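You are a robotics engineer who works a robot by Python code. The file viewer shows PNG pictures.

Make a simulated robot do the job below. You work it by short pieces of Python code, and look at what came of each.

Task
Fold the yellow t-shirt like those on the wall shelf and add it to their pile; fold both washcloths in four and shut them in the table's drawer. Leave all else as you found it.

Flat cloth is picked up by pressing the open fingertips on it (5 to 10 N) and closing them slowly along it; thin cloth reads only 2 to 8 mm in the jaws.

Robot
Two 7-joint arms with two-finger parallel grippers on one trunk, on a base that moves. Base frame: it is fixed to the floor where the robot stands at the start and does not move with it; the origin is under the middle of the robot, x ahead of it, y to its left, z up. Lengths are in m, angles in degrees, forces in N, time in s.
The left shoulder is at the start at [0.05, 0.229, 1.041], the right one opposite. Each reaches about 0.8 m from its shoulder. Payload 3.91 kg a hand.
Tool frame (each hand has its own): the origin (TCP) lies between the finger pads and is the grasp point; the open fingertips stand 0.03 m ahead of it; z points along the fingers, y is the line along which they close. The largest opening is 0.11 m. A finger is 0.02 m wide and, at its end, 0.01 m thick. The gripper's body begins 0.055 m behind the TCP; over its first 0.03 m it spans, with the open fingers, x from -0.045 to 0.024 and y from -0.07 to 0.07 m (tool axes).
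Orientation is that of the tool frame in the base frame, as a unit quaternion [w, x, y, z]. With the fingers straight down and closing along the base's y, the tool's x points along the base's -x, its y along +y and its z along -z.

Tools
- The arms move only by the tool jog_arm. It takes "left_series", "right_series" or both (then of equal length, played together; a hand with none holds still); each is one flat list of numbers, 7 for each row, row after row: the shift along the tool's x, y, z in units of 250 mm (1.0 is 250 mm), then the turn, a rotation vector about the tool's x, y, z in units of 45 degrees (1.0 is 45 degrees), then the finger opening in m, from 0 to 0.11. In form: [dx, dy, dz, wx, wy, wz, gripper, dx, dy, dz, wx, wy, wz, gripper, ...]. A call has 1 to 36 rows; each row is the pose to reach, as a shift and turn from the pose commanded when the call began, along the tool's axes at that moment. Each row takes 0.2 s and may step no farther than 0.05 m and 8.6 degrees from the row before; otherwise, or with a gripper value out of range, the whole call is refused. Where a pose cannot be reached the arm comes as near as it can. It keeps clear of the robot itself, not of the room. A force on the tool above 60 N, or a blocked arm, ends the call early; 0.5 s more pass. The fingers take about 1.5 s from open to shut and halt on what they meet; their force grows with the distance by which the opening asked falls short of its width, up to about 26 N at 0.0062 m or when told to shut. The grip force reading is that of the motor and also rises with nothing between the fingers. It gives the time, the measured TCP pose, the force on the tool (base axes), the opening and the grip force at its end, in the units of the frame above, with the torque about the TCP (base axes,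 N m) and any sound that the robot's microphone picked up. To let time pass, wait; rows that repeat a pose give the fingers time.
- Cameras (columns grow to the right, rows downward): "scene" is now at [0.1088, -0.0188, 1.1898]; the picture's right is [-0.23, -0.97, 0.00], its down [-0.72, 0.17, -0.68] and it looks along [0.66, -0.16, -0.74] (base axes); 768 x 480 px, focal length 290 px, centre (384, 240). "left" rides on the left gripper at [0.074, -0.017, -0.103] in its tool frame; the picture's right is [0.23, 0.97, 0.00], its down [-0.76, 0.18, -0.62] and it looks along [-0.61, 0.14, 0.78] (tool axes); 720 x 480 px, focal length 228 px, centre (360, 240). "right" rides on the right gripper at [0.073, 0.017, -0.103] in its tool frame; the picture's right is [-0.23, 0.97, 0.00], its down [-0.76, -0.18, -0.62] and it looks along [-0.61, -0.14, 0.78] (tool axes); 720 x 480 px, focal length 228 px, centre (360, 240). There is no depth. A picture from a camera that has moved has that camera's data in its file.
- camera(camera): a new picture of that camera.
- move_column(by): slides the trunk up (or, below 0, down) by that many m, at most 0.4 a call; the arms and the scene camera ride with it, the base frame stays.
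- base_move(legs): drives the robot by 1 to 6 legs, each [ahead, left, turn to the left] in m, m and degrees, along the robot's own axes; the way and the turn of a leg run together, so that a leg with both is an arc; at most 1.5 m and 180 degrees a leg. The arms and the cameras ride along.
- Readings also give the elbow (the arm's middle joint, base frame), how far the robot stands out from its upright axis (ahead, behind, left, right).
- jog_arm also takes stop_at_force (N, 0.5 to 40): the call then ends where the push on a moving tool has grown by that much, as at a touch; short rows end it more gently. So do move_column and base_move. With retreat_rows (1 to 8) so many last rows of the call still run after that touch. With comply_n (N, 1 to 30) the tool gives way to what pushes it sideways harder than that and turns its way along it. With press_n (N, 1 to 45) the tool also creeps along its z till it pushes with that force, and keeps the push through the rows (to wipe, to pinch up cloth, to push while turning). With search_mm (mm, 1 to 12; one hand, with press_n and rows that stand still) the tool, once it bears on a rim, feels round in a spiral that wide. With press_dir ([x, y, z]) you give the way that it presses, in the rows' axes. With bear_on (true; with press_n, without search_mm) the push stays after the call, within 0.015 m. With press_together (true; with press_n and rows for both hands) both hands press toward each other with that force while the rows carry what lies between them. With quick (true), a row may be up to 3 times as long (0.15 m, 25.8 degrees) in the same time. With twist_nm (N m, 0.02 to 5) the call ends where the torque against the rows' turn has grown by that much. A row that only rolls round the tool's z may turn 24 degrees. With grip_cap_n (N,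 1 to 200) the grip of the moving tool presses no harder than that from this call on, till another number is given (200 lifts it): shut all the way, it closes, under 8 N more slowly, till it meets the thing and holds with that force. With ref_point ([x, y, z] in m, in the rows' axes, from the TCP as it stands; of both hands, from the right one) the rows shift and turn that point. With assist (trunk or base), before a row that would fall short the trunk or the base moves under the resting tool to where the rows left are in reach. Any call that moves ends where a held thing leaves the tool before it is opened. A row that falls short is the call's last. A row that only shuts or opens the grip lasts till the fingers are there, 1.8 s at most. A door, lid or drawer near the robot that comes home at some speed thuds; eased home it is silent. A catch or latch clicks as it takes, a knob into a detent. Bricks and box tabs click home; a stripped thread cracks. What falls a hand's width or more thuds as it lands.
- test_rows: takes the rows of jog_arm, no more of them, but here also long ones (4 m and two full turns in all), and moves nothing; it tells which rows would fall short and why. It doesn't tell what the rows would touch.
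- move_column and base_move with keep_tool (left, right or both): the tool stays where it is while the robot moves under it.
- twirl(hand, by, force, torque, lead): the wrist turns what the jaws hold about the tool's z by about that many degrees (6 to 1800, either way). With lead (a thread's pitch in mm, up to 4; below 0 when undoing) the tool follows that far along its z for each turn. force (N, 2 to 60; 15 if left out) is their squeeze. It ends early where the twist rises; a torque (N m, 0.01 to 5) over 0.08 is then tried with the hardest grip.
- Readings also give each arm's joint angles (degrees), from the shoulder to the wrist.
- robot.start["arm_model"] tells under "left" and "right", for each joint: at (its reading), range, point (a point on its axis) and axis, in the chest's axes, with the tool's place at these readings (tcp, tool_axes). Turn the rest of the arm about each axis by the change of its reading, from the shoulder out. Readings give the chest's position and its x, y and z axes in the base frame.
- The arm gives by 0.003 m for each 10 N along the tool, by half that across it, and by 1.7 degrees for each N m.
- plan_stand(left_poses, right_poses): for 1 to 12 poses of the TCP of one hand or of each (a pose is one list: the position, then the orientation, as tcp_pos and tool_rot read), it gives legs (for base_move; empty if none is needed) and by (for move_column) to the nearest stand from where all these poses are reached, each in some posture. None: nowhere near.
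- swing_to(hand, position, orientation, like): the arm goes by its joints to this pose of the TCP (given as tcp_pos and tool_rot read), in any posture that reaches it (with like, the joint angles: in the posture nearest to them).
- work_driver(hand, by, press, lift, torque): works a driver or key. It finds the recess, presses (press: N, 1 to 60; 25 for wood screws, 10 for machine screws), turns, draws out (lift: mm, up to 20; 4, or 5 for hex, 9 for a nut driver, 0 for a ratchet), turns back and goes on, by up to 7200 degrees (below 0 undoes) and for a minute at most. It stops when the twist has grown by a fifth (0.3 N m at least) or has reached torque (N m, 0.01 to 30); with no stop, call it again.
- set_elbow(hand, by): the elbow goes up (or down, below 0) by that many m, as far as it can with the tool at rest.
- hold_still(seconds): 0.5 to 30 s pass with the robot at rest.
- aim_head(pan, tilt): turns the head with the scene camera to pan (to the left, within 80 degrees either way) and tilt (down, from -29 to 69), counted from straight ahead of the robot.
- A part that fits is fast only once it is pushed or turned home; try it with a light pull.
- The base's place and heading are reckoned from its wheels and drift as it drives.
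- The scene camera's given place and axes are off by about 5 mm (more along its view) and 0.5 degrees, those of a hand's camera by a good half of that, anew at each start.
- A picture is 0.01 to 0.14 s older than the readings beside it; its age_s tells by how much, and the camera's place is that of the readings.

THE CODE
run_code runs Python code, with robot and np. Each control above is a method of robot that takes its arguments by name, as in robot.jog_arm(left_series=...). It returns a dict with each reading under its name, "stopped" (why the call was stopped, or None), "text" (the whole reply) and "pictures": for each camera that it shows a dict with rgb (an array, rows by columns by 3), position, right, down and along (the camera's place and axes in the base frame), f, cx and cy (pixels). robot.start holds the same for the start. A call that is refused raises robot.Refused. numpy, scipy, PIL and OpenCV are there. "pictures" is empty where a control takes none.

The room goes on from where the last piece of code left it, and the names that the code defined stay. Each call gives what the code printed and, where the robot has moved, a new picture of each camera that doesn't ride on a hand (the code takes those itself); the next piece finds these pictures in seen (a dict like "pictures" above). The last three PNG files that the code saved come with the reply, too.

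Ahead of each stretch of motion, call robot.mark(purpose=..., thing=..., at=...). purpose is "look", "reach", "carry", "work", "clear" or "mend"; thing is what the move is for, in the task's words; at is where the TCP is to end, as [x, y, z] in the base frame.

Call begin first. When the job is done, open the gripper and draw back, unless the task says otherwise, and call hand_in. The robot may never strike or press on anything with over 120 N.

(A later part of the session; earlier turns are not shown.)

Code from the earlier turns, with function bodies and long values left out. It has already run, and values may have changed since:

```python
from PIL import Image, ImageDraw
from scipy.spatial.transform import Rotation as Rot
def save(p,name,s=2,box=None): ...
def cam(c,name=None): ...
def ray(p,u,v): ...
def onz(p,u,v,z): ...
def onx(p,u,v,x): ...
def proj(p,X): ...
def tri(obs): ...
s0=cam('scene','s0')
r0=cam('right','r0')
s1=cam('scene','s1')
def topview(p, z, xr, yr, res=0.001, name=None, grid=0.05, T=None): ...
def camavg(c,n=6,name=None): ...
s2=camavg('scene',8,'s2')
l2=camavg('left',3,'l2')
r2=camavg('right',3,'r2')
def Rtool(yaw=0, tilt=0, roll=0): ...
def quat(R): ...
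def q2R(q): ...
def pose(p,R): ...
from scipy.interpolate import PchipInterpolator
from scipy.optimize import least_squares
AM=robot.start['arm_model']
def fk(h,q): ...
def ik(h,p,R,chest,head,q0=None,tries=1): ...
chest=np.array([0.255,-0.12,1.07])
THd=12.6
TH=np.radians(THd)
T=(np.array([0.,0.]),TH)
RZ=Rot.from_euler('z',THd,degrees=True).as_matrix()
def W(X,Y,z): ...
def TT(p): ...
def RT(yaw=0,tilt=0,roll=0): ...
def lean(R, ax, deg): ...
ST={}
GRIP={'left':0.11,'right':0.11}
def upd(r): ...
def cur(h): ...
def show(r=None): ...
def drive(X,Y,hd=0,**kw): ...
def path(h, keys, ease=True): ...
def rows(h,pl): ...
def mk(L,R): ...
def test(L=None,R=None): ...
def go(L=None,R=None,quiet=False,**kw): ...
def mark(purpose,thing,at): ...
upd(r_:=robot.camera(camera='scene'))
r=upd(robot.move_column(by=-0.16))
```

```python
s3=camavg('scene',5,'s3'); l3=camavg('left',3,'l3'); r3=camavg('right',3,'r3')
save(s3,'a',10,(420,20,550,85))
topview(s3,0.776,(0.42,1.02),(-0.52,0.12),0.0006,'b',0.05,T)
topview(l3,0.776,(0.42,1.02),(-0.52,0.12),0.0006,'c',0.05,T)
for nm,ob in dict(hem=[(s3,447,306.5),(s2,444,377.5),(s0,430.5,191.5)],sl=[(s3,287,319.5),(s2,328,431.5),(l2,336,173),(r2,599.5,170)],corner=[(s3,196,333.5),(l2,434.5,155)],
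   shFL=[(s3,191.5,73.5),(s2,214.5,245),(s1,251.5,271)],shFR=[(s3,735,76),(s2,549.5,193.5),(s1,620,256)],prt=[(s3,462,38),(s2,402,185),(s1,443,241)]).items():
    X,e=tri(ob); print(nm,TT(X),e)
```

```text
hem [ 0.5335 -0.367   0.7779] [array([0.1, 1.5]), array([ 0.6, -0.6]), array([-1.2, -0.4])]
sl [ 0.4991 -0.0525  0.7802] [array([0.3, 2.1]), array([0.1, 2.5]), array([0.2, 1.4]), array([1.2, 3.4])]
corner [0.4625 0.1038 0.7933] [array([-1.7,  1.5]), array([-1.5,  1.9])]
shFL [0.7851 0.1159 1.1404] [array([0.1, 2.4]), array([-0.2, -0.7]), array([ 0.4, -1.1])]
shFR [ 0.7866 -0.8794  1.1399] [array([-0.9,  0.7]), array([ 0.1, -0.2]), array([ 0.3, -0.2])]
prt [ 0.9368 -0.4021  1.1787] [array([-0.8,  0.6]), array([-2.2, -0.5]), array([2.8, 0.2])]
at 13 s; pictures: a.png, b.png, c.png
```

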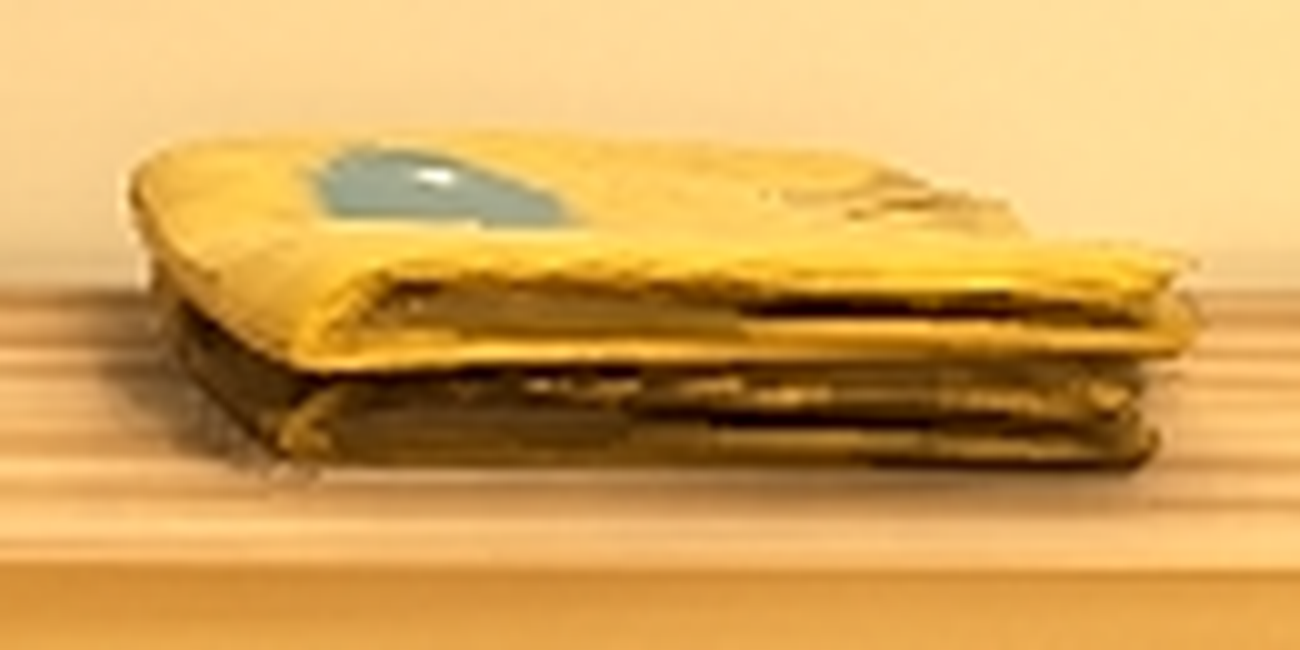

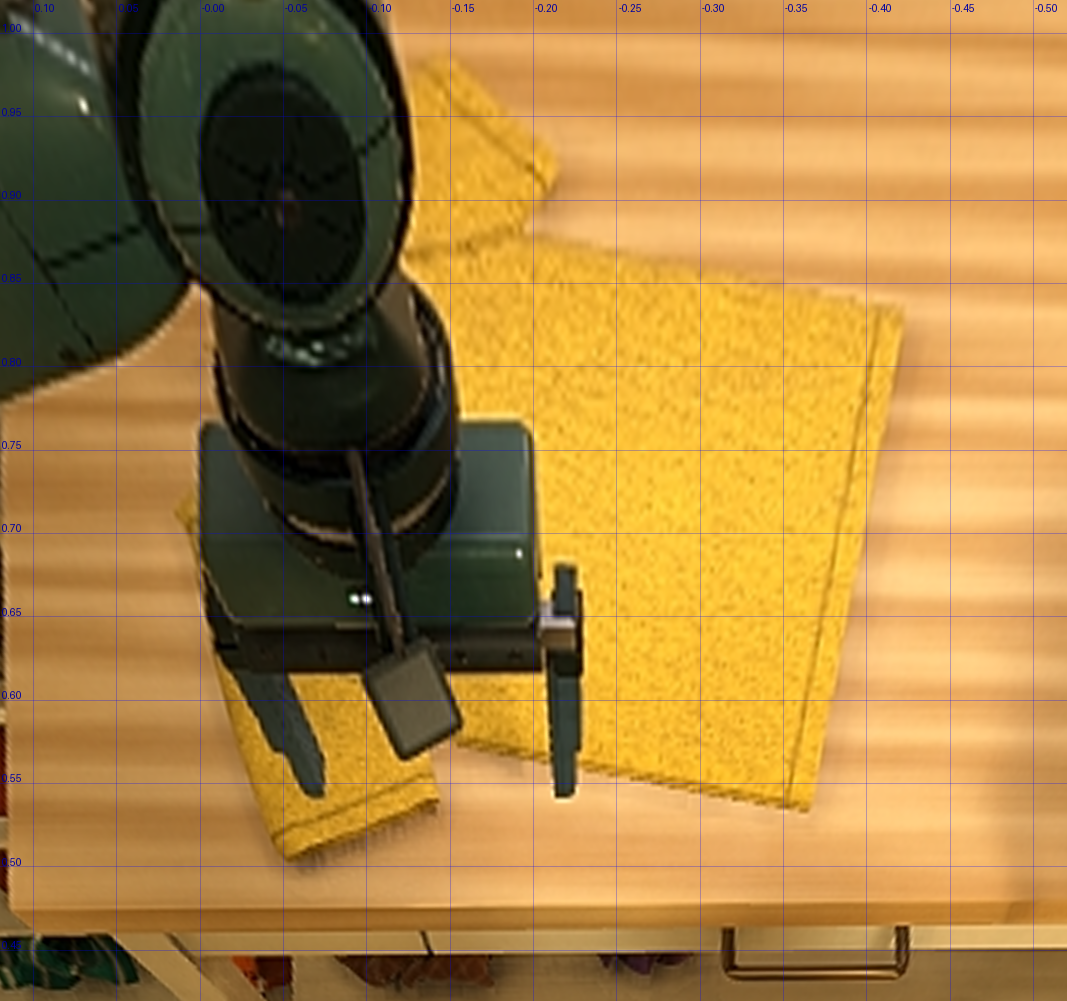

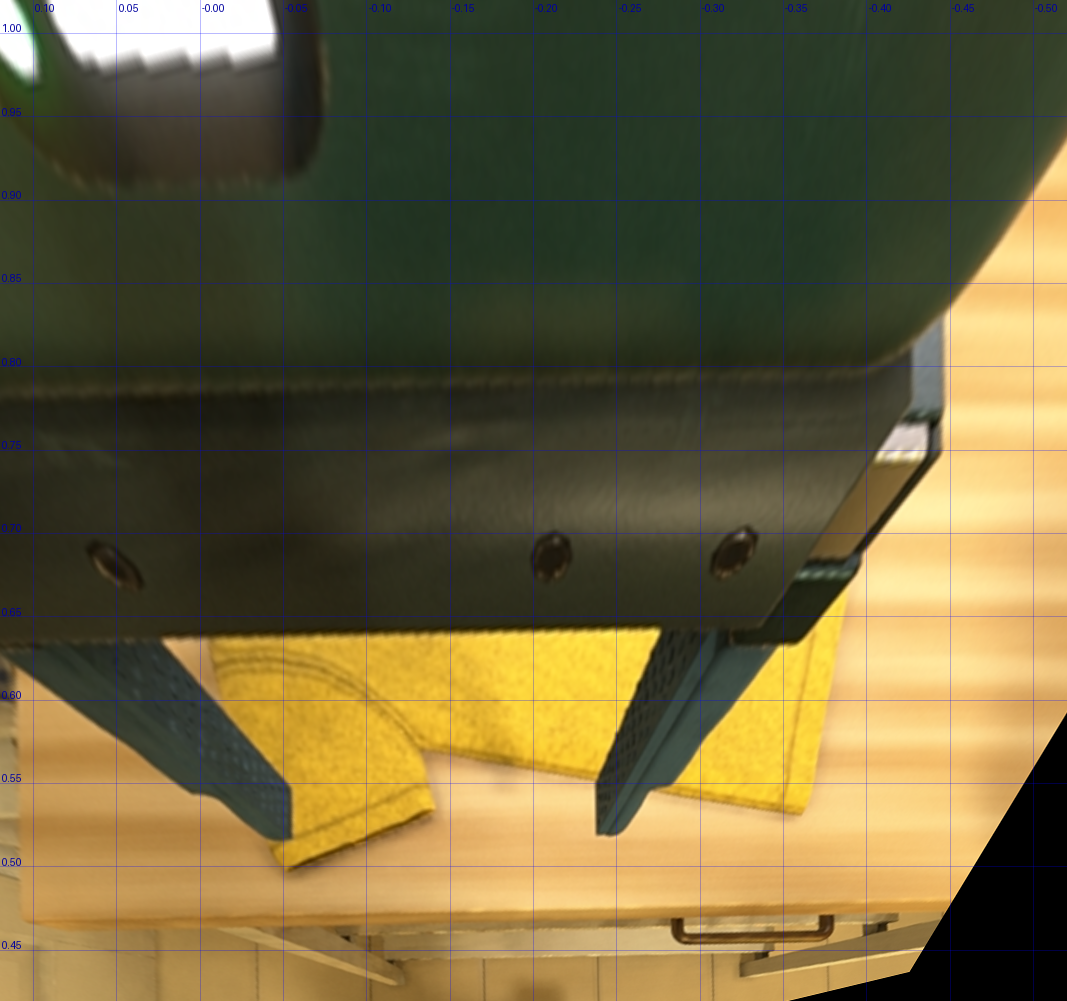

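```python
RL=RT(90-11.4); RR_=RT(-90-11.4)
L=[(9,W(0.527,-0.07,0.865),Rot.from_matrix(RL).as_matrix()@Rot.from_euler('z',15,degrees=True).as_matrix(),0.05),(6,W(0.532,-0.061,0.822),RL,0.04)]
R=[(11,W(0.548,-0.37,0.862),RT(-84),0.05),(4,W(0.5615,-0.3545,0.822),RR_,0.04)]
test(L,R)
```

```text
big step left [np.float64(0.01504957615916224), np.float64(8.907984732999708)]
big step right [np.float64(0.029044962993191793), np.float64(9.437389530855492)]
TEST: every row is in reach
at 13 s; pictures: scene
```

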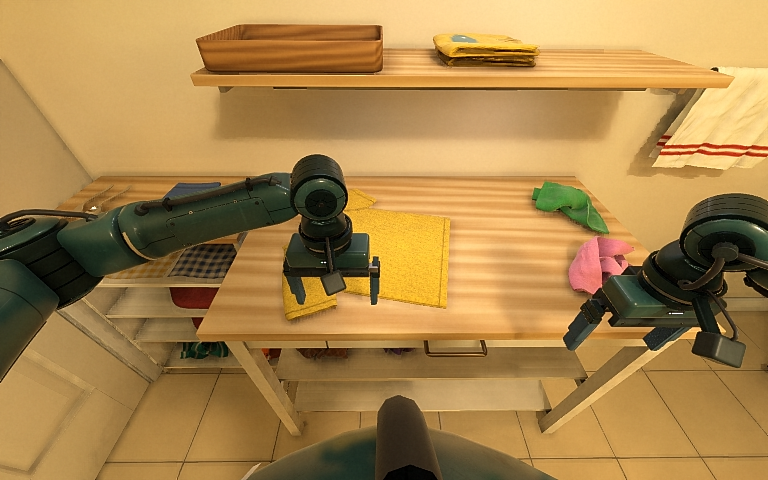

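```python
def timed(L=None,R=None,v=0.03,w=6.5,nmin=2):
    K={h:k for h,k in(('left',L),('right',R)) if k is not None}
    m=len(next(iter(K.values()))); ns=[nmin]*m
    for h,ks in K.items():
        p,Rr=cur(h)
        for i,(pp,RR,g) in enumerate(ks):
            pp=p if pp is None else np.array(pp); RR=Rr if RR is None else RR
            vv=v[i] if isinstance(v,(list,tuple)) else v
            ns[i]=max(ns[i],int(np.ceil(np.linalg.norm(pp-p)/vv)),int(np.ceil(np.degrees(Rot.from_matrix(Rr.T@RR).magnitude())/w)))
            p,Rr=pp,RR
    while True:
        out={h:path(h,[(n,)+tuple(k) for n,k in zip(ns,ks)]) for h,ks in K.items()}
        if all(rows(h,pl)[1][0]<0.048 and rows(h,pl)[1][1]<8.4 for h,pl in out.items()): break
        ns=[n+1 for n in ns]
    return out.get('left'),out.get('right')
def mv(L=None,R=None,v=0.03,w=6.5,dry=False,check=True,nmin=2,**kw):
    a,b=timed(L,R,v,w,nmin); n=len(a or b)
    if n<=36 and (check or dry):
        t=robot.test_rows(**mk(a,b))['text']
        if 'every row is in reach' not in t:
            print('NOT RUN:',t); 
            if not dry: raise RuntimeError('reach')
            return
    if dry: print('ok',n,'rows'); return
    for i in range(0,n,36):
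        r=go(a[i:i+36] if a else None,b[i:i+36] if b else None,**kw)
        if r.get('stopped'): break
    return r
mark('reach','yellow t-shirt',W(0.532,-0.061,0.822))
mv([(W(0.527,-0.07,0.862),RT(64),0.05),(W(0.532,-0.061,0.822),RL,0.04)],[(W(0.548,-0.37,0.862),RT(-84),0.05),(W(0.5615,-0.3545,0.822),RR_,0.04)],w=7)
l=camavg('left',3); r=camavg('right',3); save(l,'a'); save(r,'b')
```

```text
left T [ 0.5319 -0.0609  0.8205] z [-0. -0. -1.] y [-0.98  0.2   0.  ] F [-0.7 -0.2  0.1] w 0.0396 gf 0.2 q [ 63.  40. -74.  99.  70. -92. 134.] elb [0.35 0.17 1.01]
right T [ 0.5614 -0.3541  0.8214] z [ 0.  0. -1.] y [ 0.98 -0.2   0.  ] F [-0.1  0.   0.2] w 0.0396 gf 0.1 q [  59.   26.  -65.   89. -118.   99.  -24.] elb [ 0.37 -0.59  0.97]
t 16.7 chest [ 0.073 -0.241  1.115] head 0.3 []
at 17 s; pictures: scene, a.png, b.png
```

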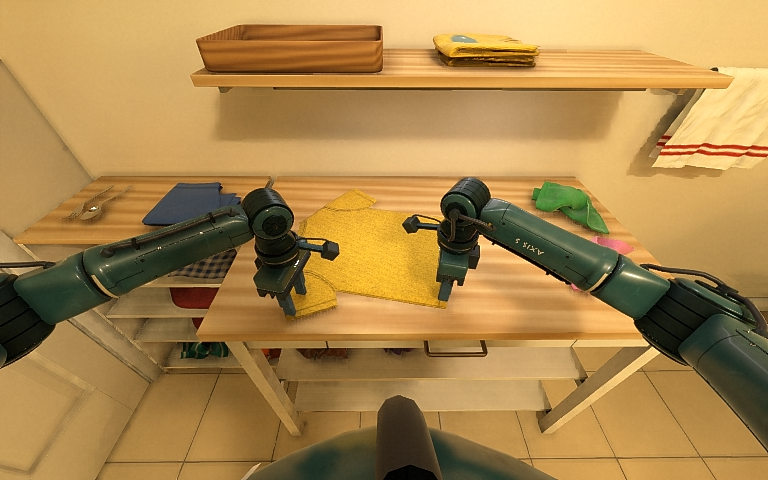

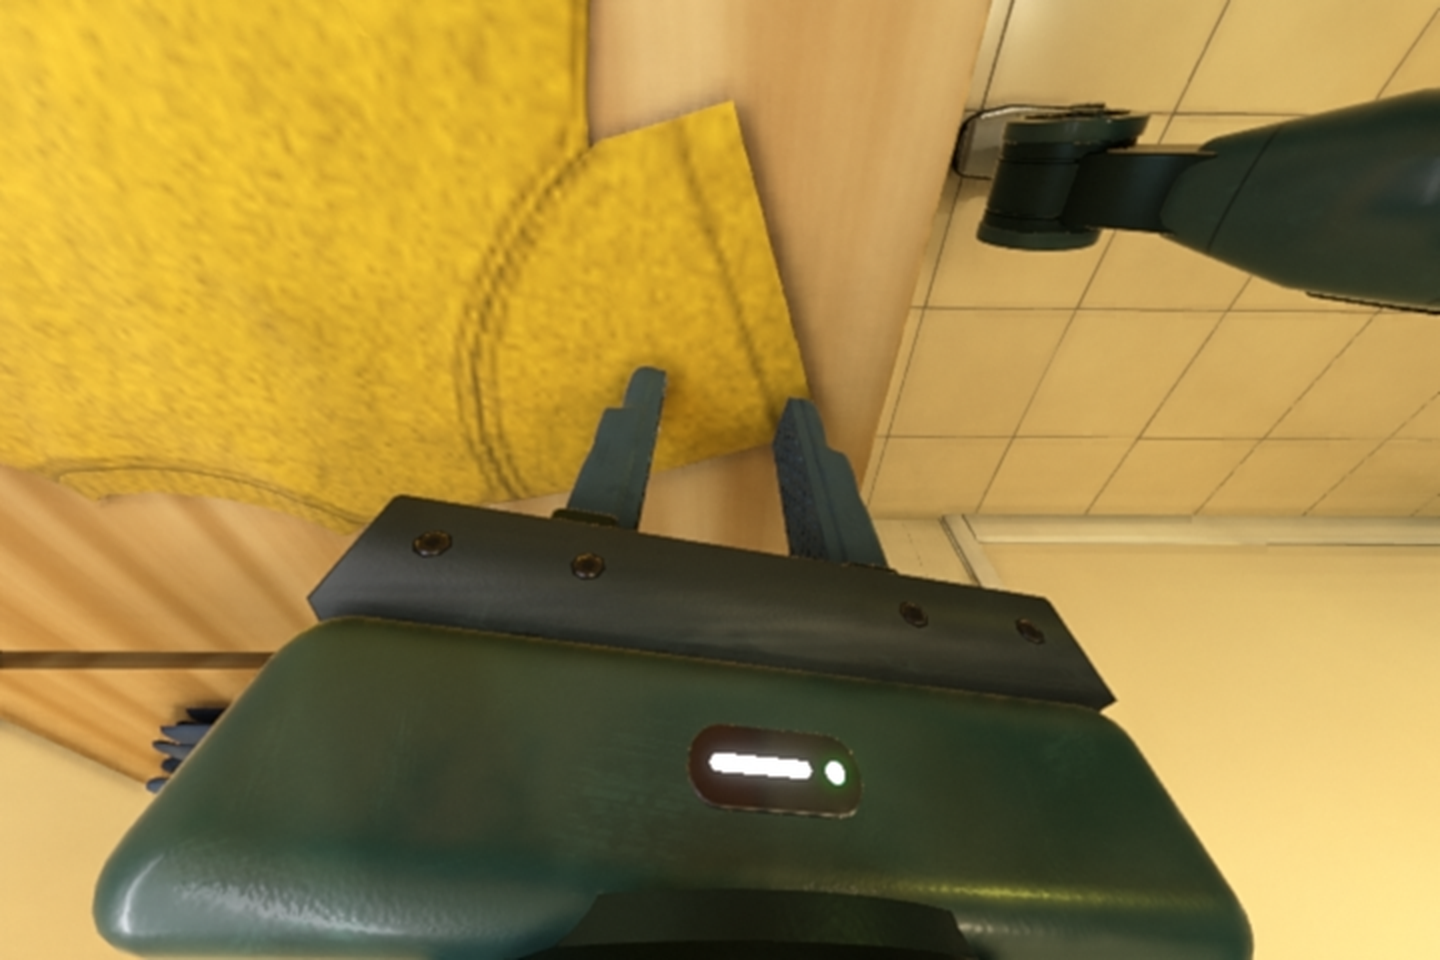

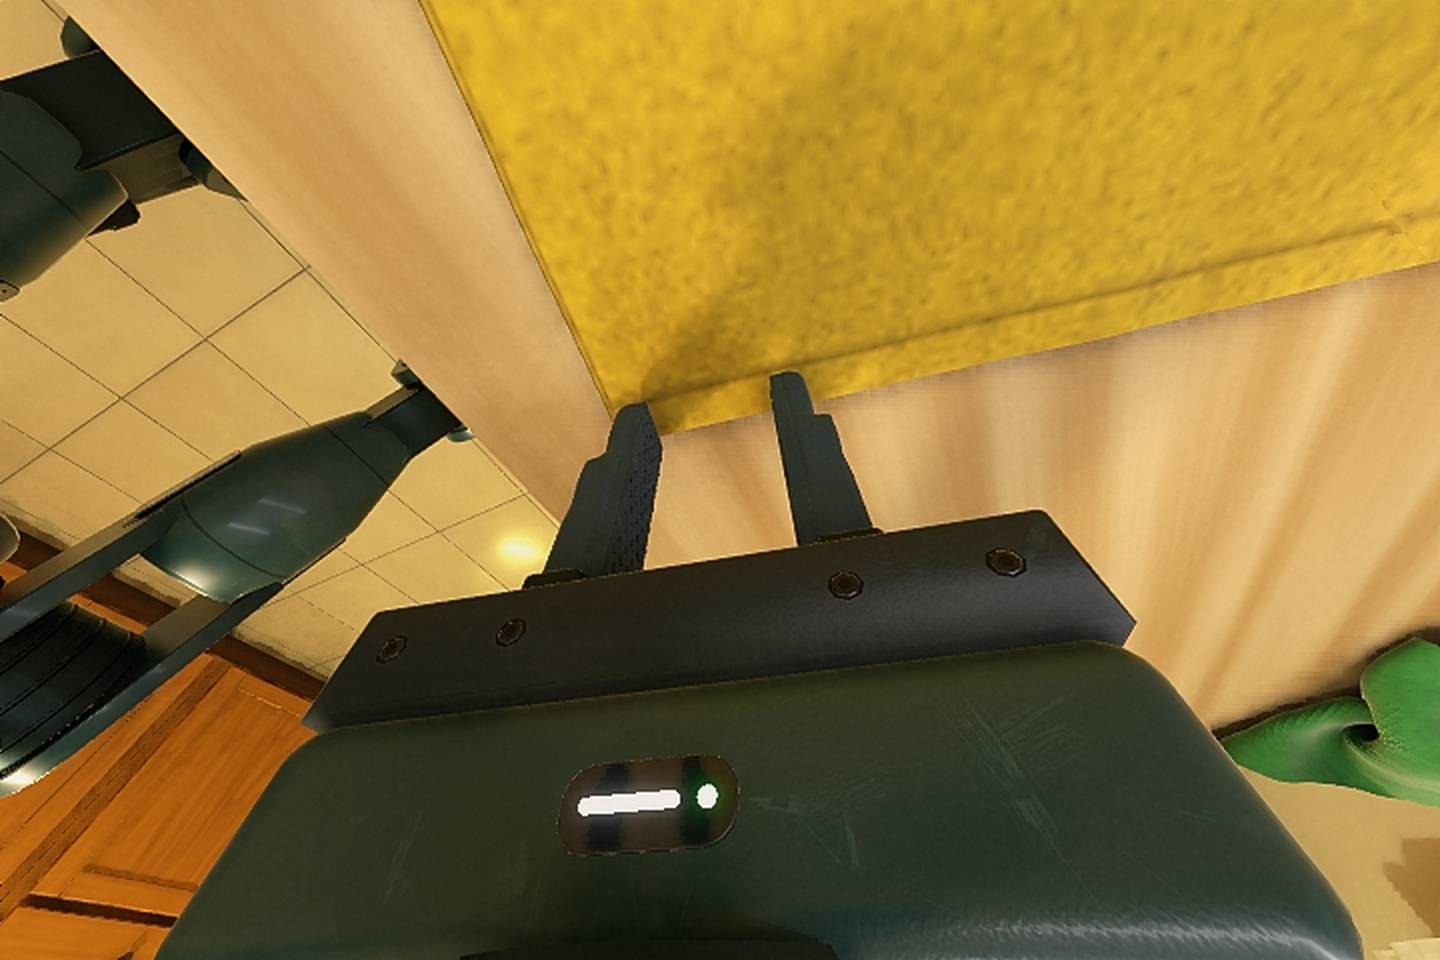

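```python
def landing(h,p,z,wd=None,half=0.08,res=0.00025):
    c,R=cur(h); ct=TT(c); wd=ST[h+'_width'] if wd is None else wd
    tip=c+R[:,2]*0.03; ct=TT(tip)
    xr=(ct[0]-half,ct[0]+half); yr=(ct[1]-half,ct[1]+half)
    im=Image.fromarray(topview(p,z,xr,yr,res,None,None,T)); dr=ImageDraw.Draw(im,'RGBA')
    for x in np.arange(np.ceil(xr[0]/.02)*.02,xr[1],.02):
        r_=(xr[1]-x)/res; dr.line([(0,r_),(im.width,r_)],fill=(0,0,255,60)); dr.text((2,r_-11),'%.2f'%x,fill=(0,0,160,255))
    for y in np.arange(np.ceil(yr[0]/.02)*.02,yr[1],.02):
        c_=(yr[1]-y)/res; dr.line([(c_,0),(c_,im.height)],fill=(0,0,255,60)); dr.text((c_+2,2),'%.2f'%y,fill=(0,0,160,255))
    for s in(-1,1):
        pts=[TT(tip+R[:,0]*a+R[:,1]*s*(wd/2+b)) for a,b in((-.01,0),(.01,0),(.01,.008),(-.01,.008),(-.01,0))]
        dr.line([((yr[1]-q[1])/res,(xr[1]-q[0])/res) for q in pts],fill=(255,0,0,255),width=2)
    return im
def side(ims,name):
    Wd=sum(i.width for i in ims); H=max(i.height for i in ims); o=Image.new('RGB',(Wd,H)); x=0
    for i in ims: o.paste(i,(x,0)); x+=i.width
    o.save(name+'.png')
side([landing('left',l,0.777),landing('right',r,0.777)],'a')
print(tri([(l,367,50),(l3,*proj(l3,W(0.534,-0.14,0.776)))]))
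```

```text
(array([ 0.5482, -0.0209,  0.7818]), [array([-0.5, -2.6]), array([ 0.9, -0.1])])
at 17 s; pictures: a.png
```

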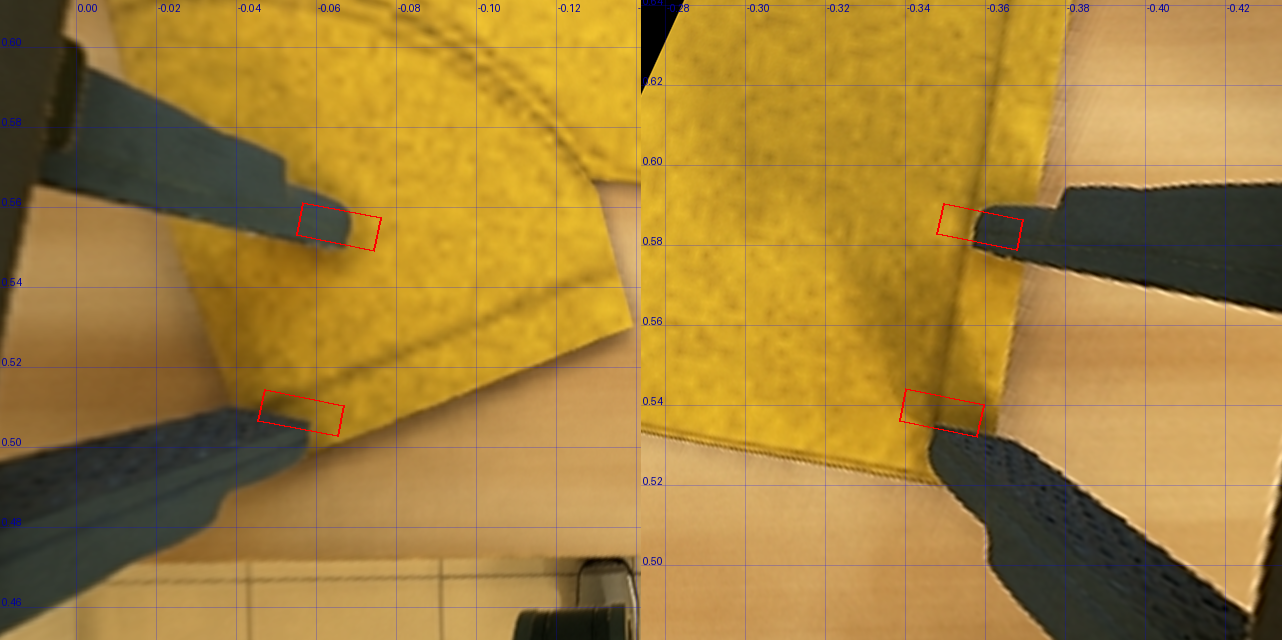

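```python
pl=W(0.528,-0.059,0.812); pr=W(0.552,-0.352,0.812)
go([(3,pl,RL,0.04),(7,None,None,0.04)],[(3,pr,RR_,0.04),(7,None,None,0.04)],press_n=7)
```

```text
left T [ 0.5287 -0.0594  0.811 ] z [ 0.01 -0.   -1.  ] y [-0.98  0.2  -0.01] F [ 1.4 -1.1  7.2] w 0.0396 gf 0.1 q [ 62.  41. -74. 100.  69. -90. 134.] elb [0.34 0.18 1.  ]
right T [ 0.5535 -0.3521  0.8095] z [ 0. -0. -1.] y [ 0.98 -0.19  0.  ] F [ 1.5 -0.1  8. ] w 0.0394 gf 0.0 q [  58.   26.  -66.   90. -119.   98.  -23.] elb [ 0.37 -0.59  0.97]
t 19.0 chest [ 0.072 -0.242  1.115] head 0.3 []
at 19 s; pictures: scene
```

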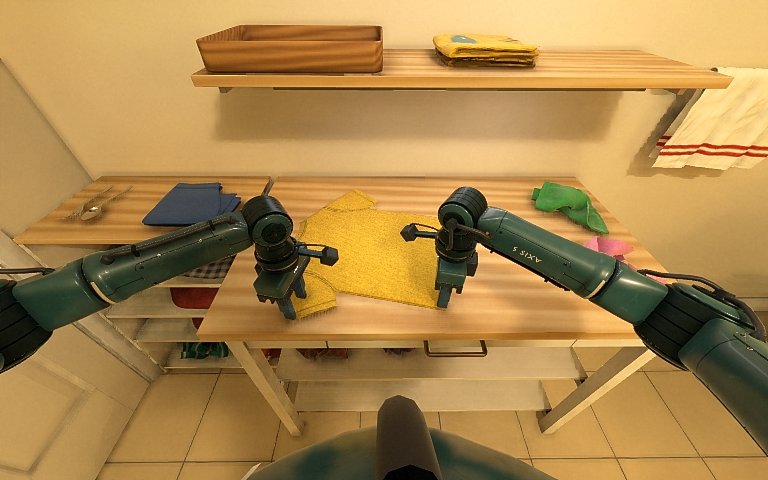

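```python
def closerows(h,shift=None):
    p,R=cur(h); g0=GRIP[h]; gs=list(np.arange(g0-0.005,0.0125,-0.005))+[0.0,0.0]
    sh=np.zeros(3) if shift is None else np.array(shift)
    return [(p+sh*(g0-g)/g0,R,float(g)) for g in gs]
go(closerows('left'),closerows('right'),press_n=7)
l=camavg('left',2); r=camavg('right',2)
def crop(p,box,s):
    im=Image.fromarray(p['rgb']).crop(box); return im.resize((int(im.width*s),int(im.height*s)),Image.LANCZOS)
side([crop(l,(200,40,520,300),2.3),crop(r,(200,40,520,300),2.3)],'a')
```

```text
left T [ 0.5278 -0.0591  0.8111] z [ 0.01 -0.   -1.  ] y [-0.98  0.2  -0.01] F [-0.9  0.5  5.5] w 0.005 gf 5.9 q [ 62.  41. -74. 100.  69. -91. 134.] elb [0.34 0.18 1.  ]
right T [ 0.5525 -0.3516  0.8097] z [ 0.  0. -1.] y [ 0.98 -0.19  0.  ] F [-1.2 -0.2  8.3] w 0.0053 gf 6.5 q [  58.   26.  -66.   90. -119.   98.  -23.] elb [ 0.37 -0.59  0.97]
t 26.4 chest [ 0.072 -0.242  1.115] head 0.3 []
at 26 s; pictures: scene, a.png
```

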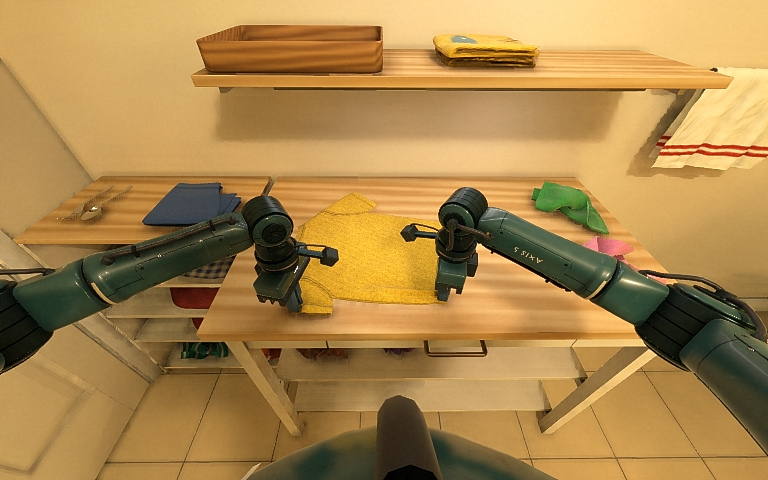

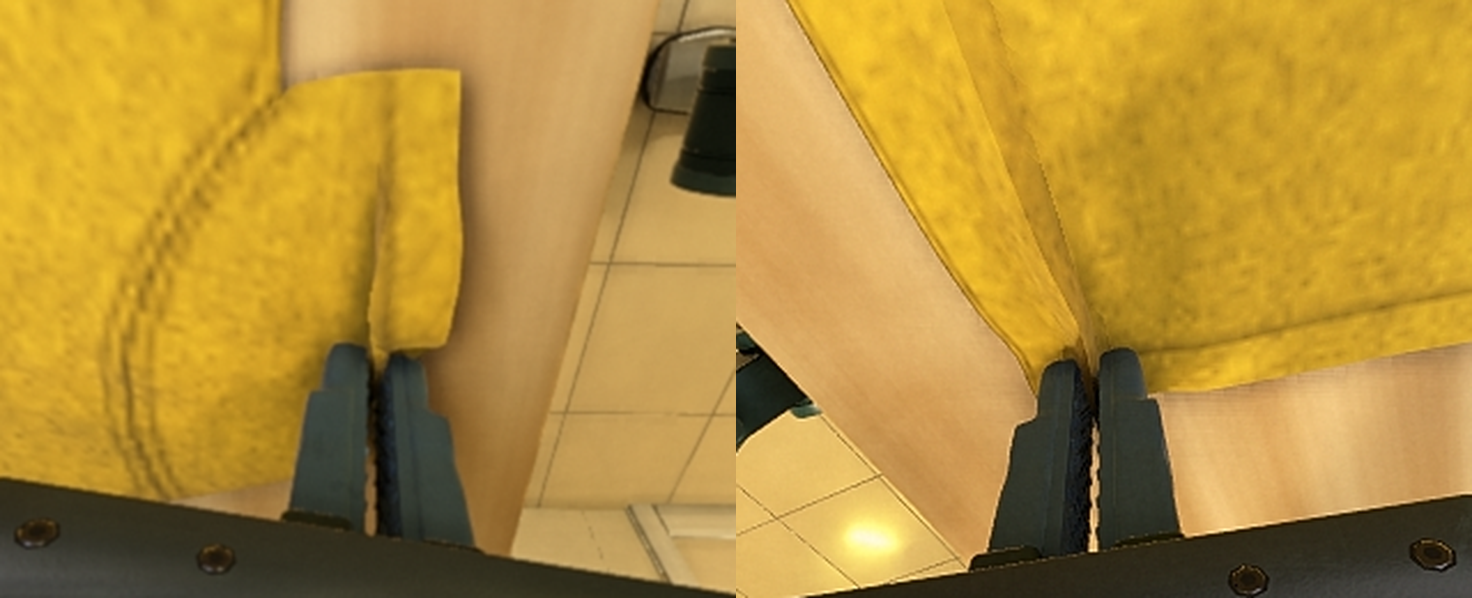

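```python
mark('work','yellow t-shirt',W(0.415,-0.103,0.825))
mv([(W(0.515,-0.063,0.824),RT(80),0.0),(W(0.416,-0.102,0.826),RT(90),0.0)],[(W(0.547,-0.355,0.820),RT(-100),0.0),(W(0.499,-0.385,0.822),RT(-90),0.0)],v=0.015)
s=camavg('scene',3); topview(s,0.779,(0.34,0.96),(-0.52,0.12),0.0006,'b',0.05,T)
l=camavg('left',2); r=camavg('right',2)
side([crop(l,(100,0,620,300),1.4),crop(r,(100,0,620,300),1.4)],'a')
```

```text
left T [ 0.416  -0.1023  0.8234] z [-0.    0.01 -1.  ] y [-1.   -0.01  0.  ] F [ 0.2 -0.4 -0.3] w 0.005 gf 6.2 q [ 57.  42. -74. 123.  66. -97. 166.] elb [0.33 0.18 0.99]
right T [ 0.499  -0.3857  0.8183] z [-0. -0. -1.] y [ 1. -0. -0.] F [ 0.1  0.3 -0.1] w 0.005 gf 6.3 q [  55.   36.  -66.  106. -116.   99.  -28.] elb [ 0.34 -0.64  0.97]
t 28.8 chest [ 0.073 -0.242  1.114] head 0.3 []
at 29 s; pictures: scene, b.png, a.png
```

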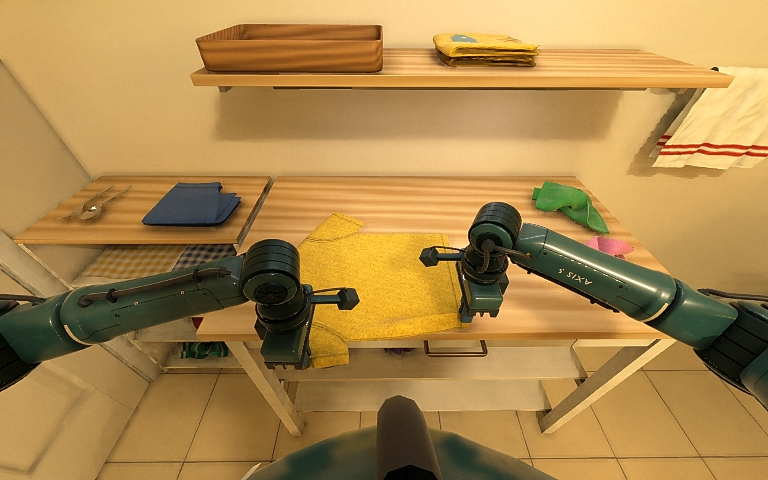

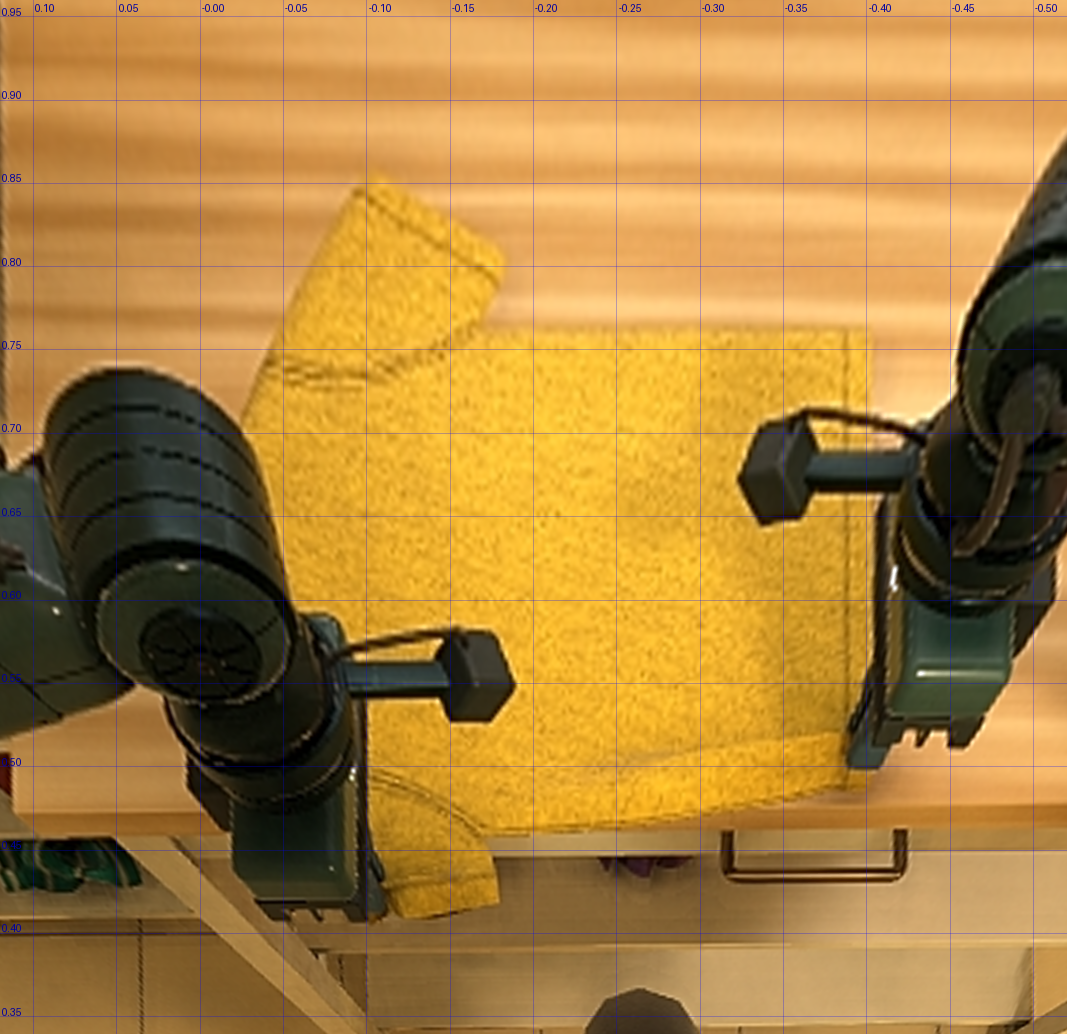

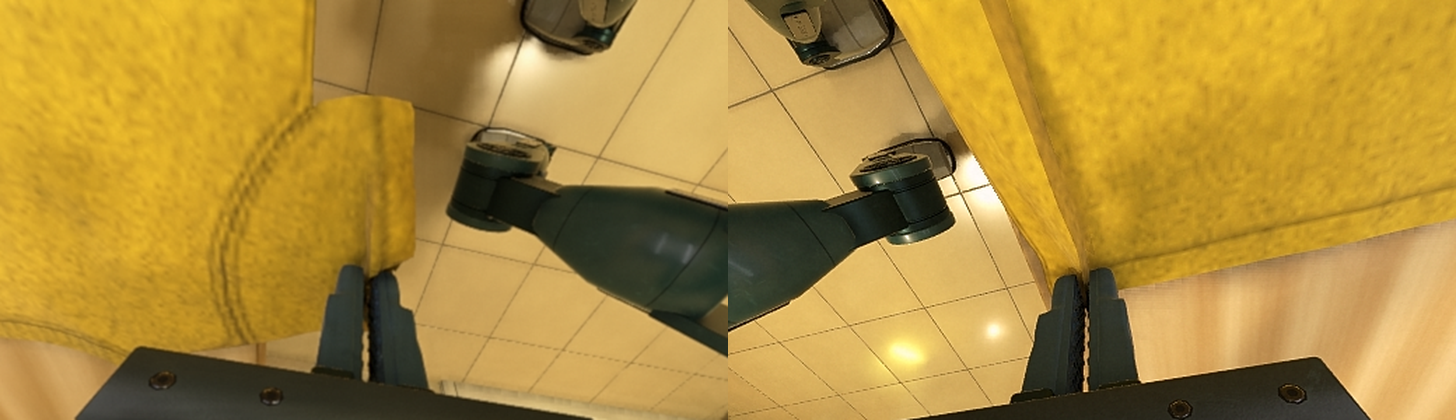

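```python
show()
s=camavg('scene',3)
for nm,ob in dict(farleft=[(s3,433,39.5),(s2,378.3,183.5),(s1,422.8,242)],nearleft=[(s3,449.5,56),(s2,400.8,201.7),(s1,447,250.8)],
   nearright=[(s3,539.5,53),(s2,451.5,191.7),(s1,503,247.3)],botnearleft=[(s3,448,65),(s2,401,204.3),(s1,446.5,255.8)],botnearright=[(s3,535.5,65),(s2,451,198),(s1,503,254.3)],
   topnearright=[(s3,538.5,47),(s2,450,187.8),(s1,501.5,244)]).items():
    X,e=tri(ob); print(nm,TT(X),e)
```

```text
left T [ 0.416  -0.1023  0.8234] z [-0.    0.01 -1.  ] y [-1.   -0.01  0.  ] F [ 0.2 -0.4 -0.3] w 0.005 gf 6.2 q [ 57.  42. -74. 123.  66. -97. 166.] elb [0.33 0.18 0.99]
right T [ 0.499  -0.3857  0.8183] z [-0. -0. -1.] y [ 1. -0. -0.] F [ 0.1  0.3 -0.1] w 0.005 gf 6.3 q [  55.   36.  -66.  106. -116.   99.  -28.] elb [ 0.34 -0.64  0.97]
t 28.8 chest [ 0.073 -0.242  1.114] head 0.3 []
farleft [ 0.9946 -0.3499  1.1709] [array([ 0. , -0.6]), array([-0.1,  0. ]), array([0.1, 0.4])]
nearleft [ 0.8374 -0.3621  1.1622] [array([-0.7,  0.7]), array([-0.2, -0.5]), array([0.6, 0.1])]
nearright [ 0.8503 -0.539   1.1661] [array([-0.2,  0.2]), array([-0. , -0.1]), array([0.2, 0. ])]
botnearleft [ 0.8477 -0.3655  1.1474] [array([ 0.6, -0.6]), array([-0.8,  0.4]), array([0.6, 0. ])]
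botnearright [ 0.8469 -0.5372  1.1466] [array([0. , 0.1]), array([-0.1, -0. ]), array([ 0.1, -0. ])]
topnearright [ 0.859  -0.5383  1.1751] [array([ 0.4, -0.1]), array([0.1, 0.2]), array([-0.3, -0.1])]
at 29 s; pictures: none, as the robot has not moved
```

```python
def tipk(X,Y,z,R,g): return (W(X,Y,z)-0.03*R[:,2],R,g)
Lk=[tipk(0.46,-0.102,0.842,lean(RT(90),'Y',0),0),tipk(0.53,-0.102,0.872,lean(RT(90),'Y',6),0),tipk(0.595,-0.102,0.845,lean(RT(90),'Y',14),0),tipk(0.630,-0.102,0.800,lean(RT(90),'Y',18),0)]
Rk=[tipk(0.510,-0.386,0.803,lean(RT(-90),'Y',3),0),tipk(0.53,-0.386,0.811,lean(RT(-90),'Y',15),0),tipk(0.549,-0.386,0.806,lean(RT(-90),'Y',28),0),tipk(0.558,-0.386,0.796,lean(RT(-90),'Y',36),0)]
mark('work','yellow t-shirt',Lk[-1][0])
mv(Lk,Rk,v=0.018)
s=camavg('scene',3); save(s,'b',4,(260,170,540,370))
l=camavg('left',2); r=camavg('right',2)
side([crop(l,(100,0,620,300),1.4),crop(r,(100,0,620,300),1.4)],'a')
```

```text
left T [ 0.6394 -0.1024  0.8275] z [-0.31 -0.   -0.95] y [-0.95 -0.    0.31] F [-0.3 -1.1  0.4] w 0.0048 gf 5.1 q [  75.    8.  -76.   36.   80. -101.  117.] elb [0.42 0.01 1.04]
right T [ 0.5755 -0.3853  0.8206] z [-0.59 -0.01 -0.81] y [ 0.81 -0.   -0.59] F [ 0.   0.1 -0.3] w 0.0048 gf 5.4 q [ 74.  12. -85.  40. -84. 111. -59.] elb [ 0.42 -0.51  1.03]
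t 32.9 chest [ 0.073 -0.241  1.115] head 0.3 []
at 34 s; pictures: scene, b.png, a.png
```

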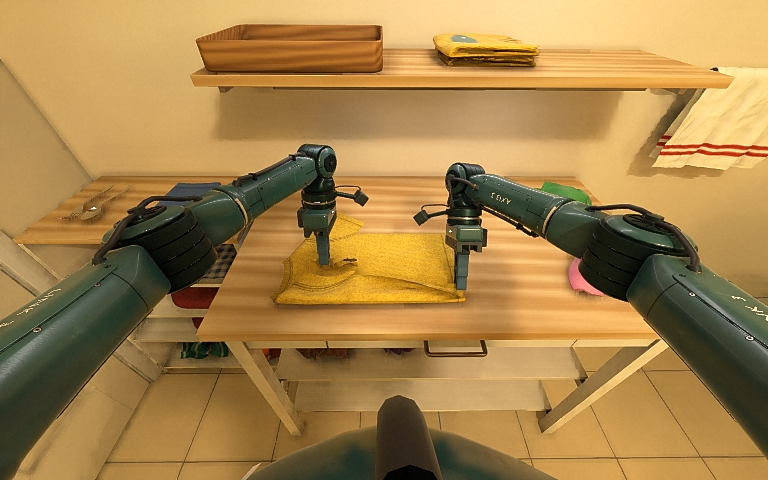

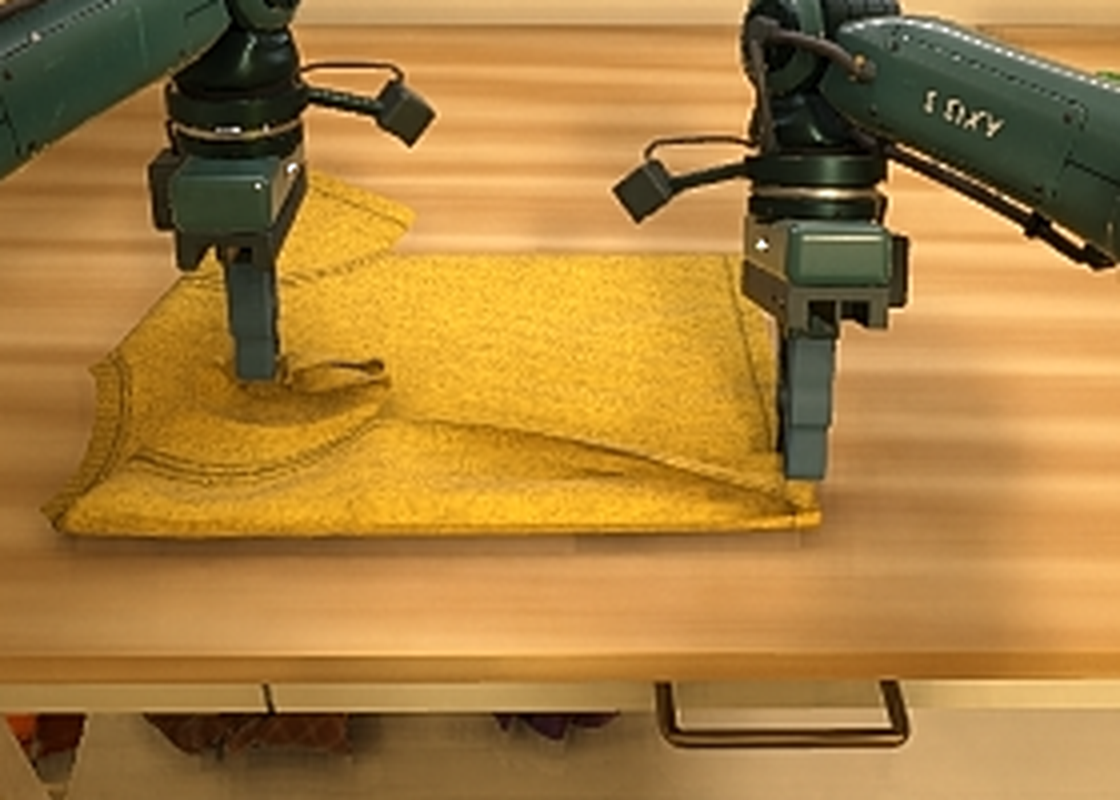

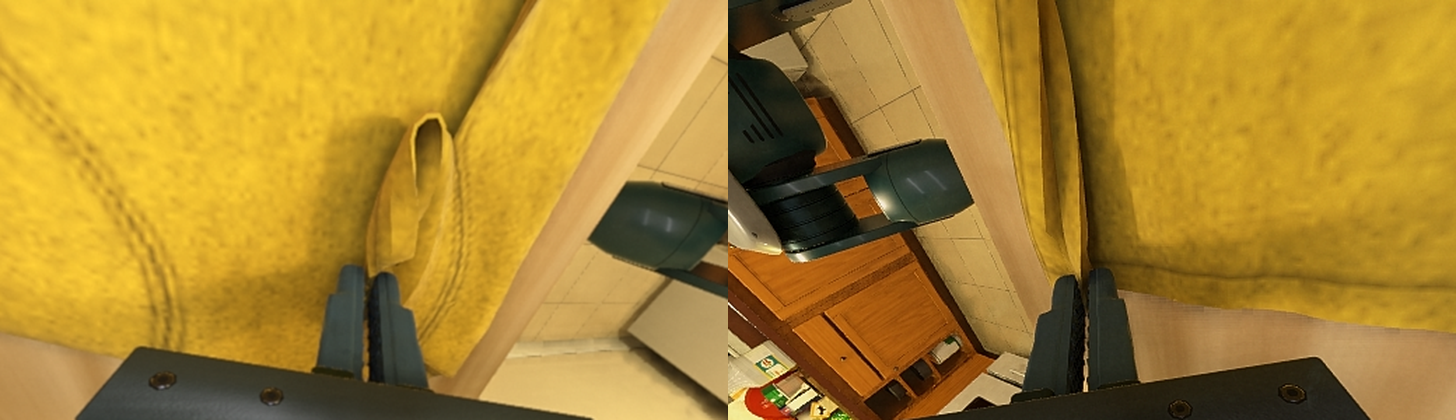

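```python
topview(s,0.781,(0.44,0.90),(-0.48,0.08),0.0005,'a',0.05,T)
save(r,'b',2); save(l,'c',2)
```

```text
at 34 s; pictures: a.png, b.png, c.png
```

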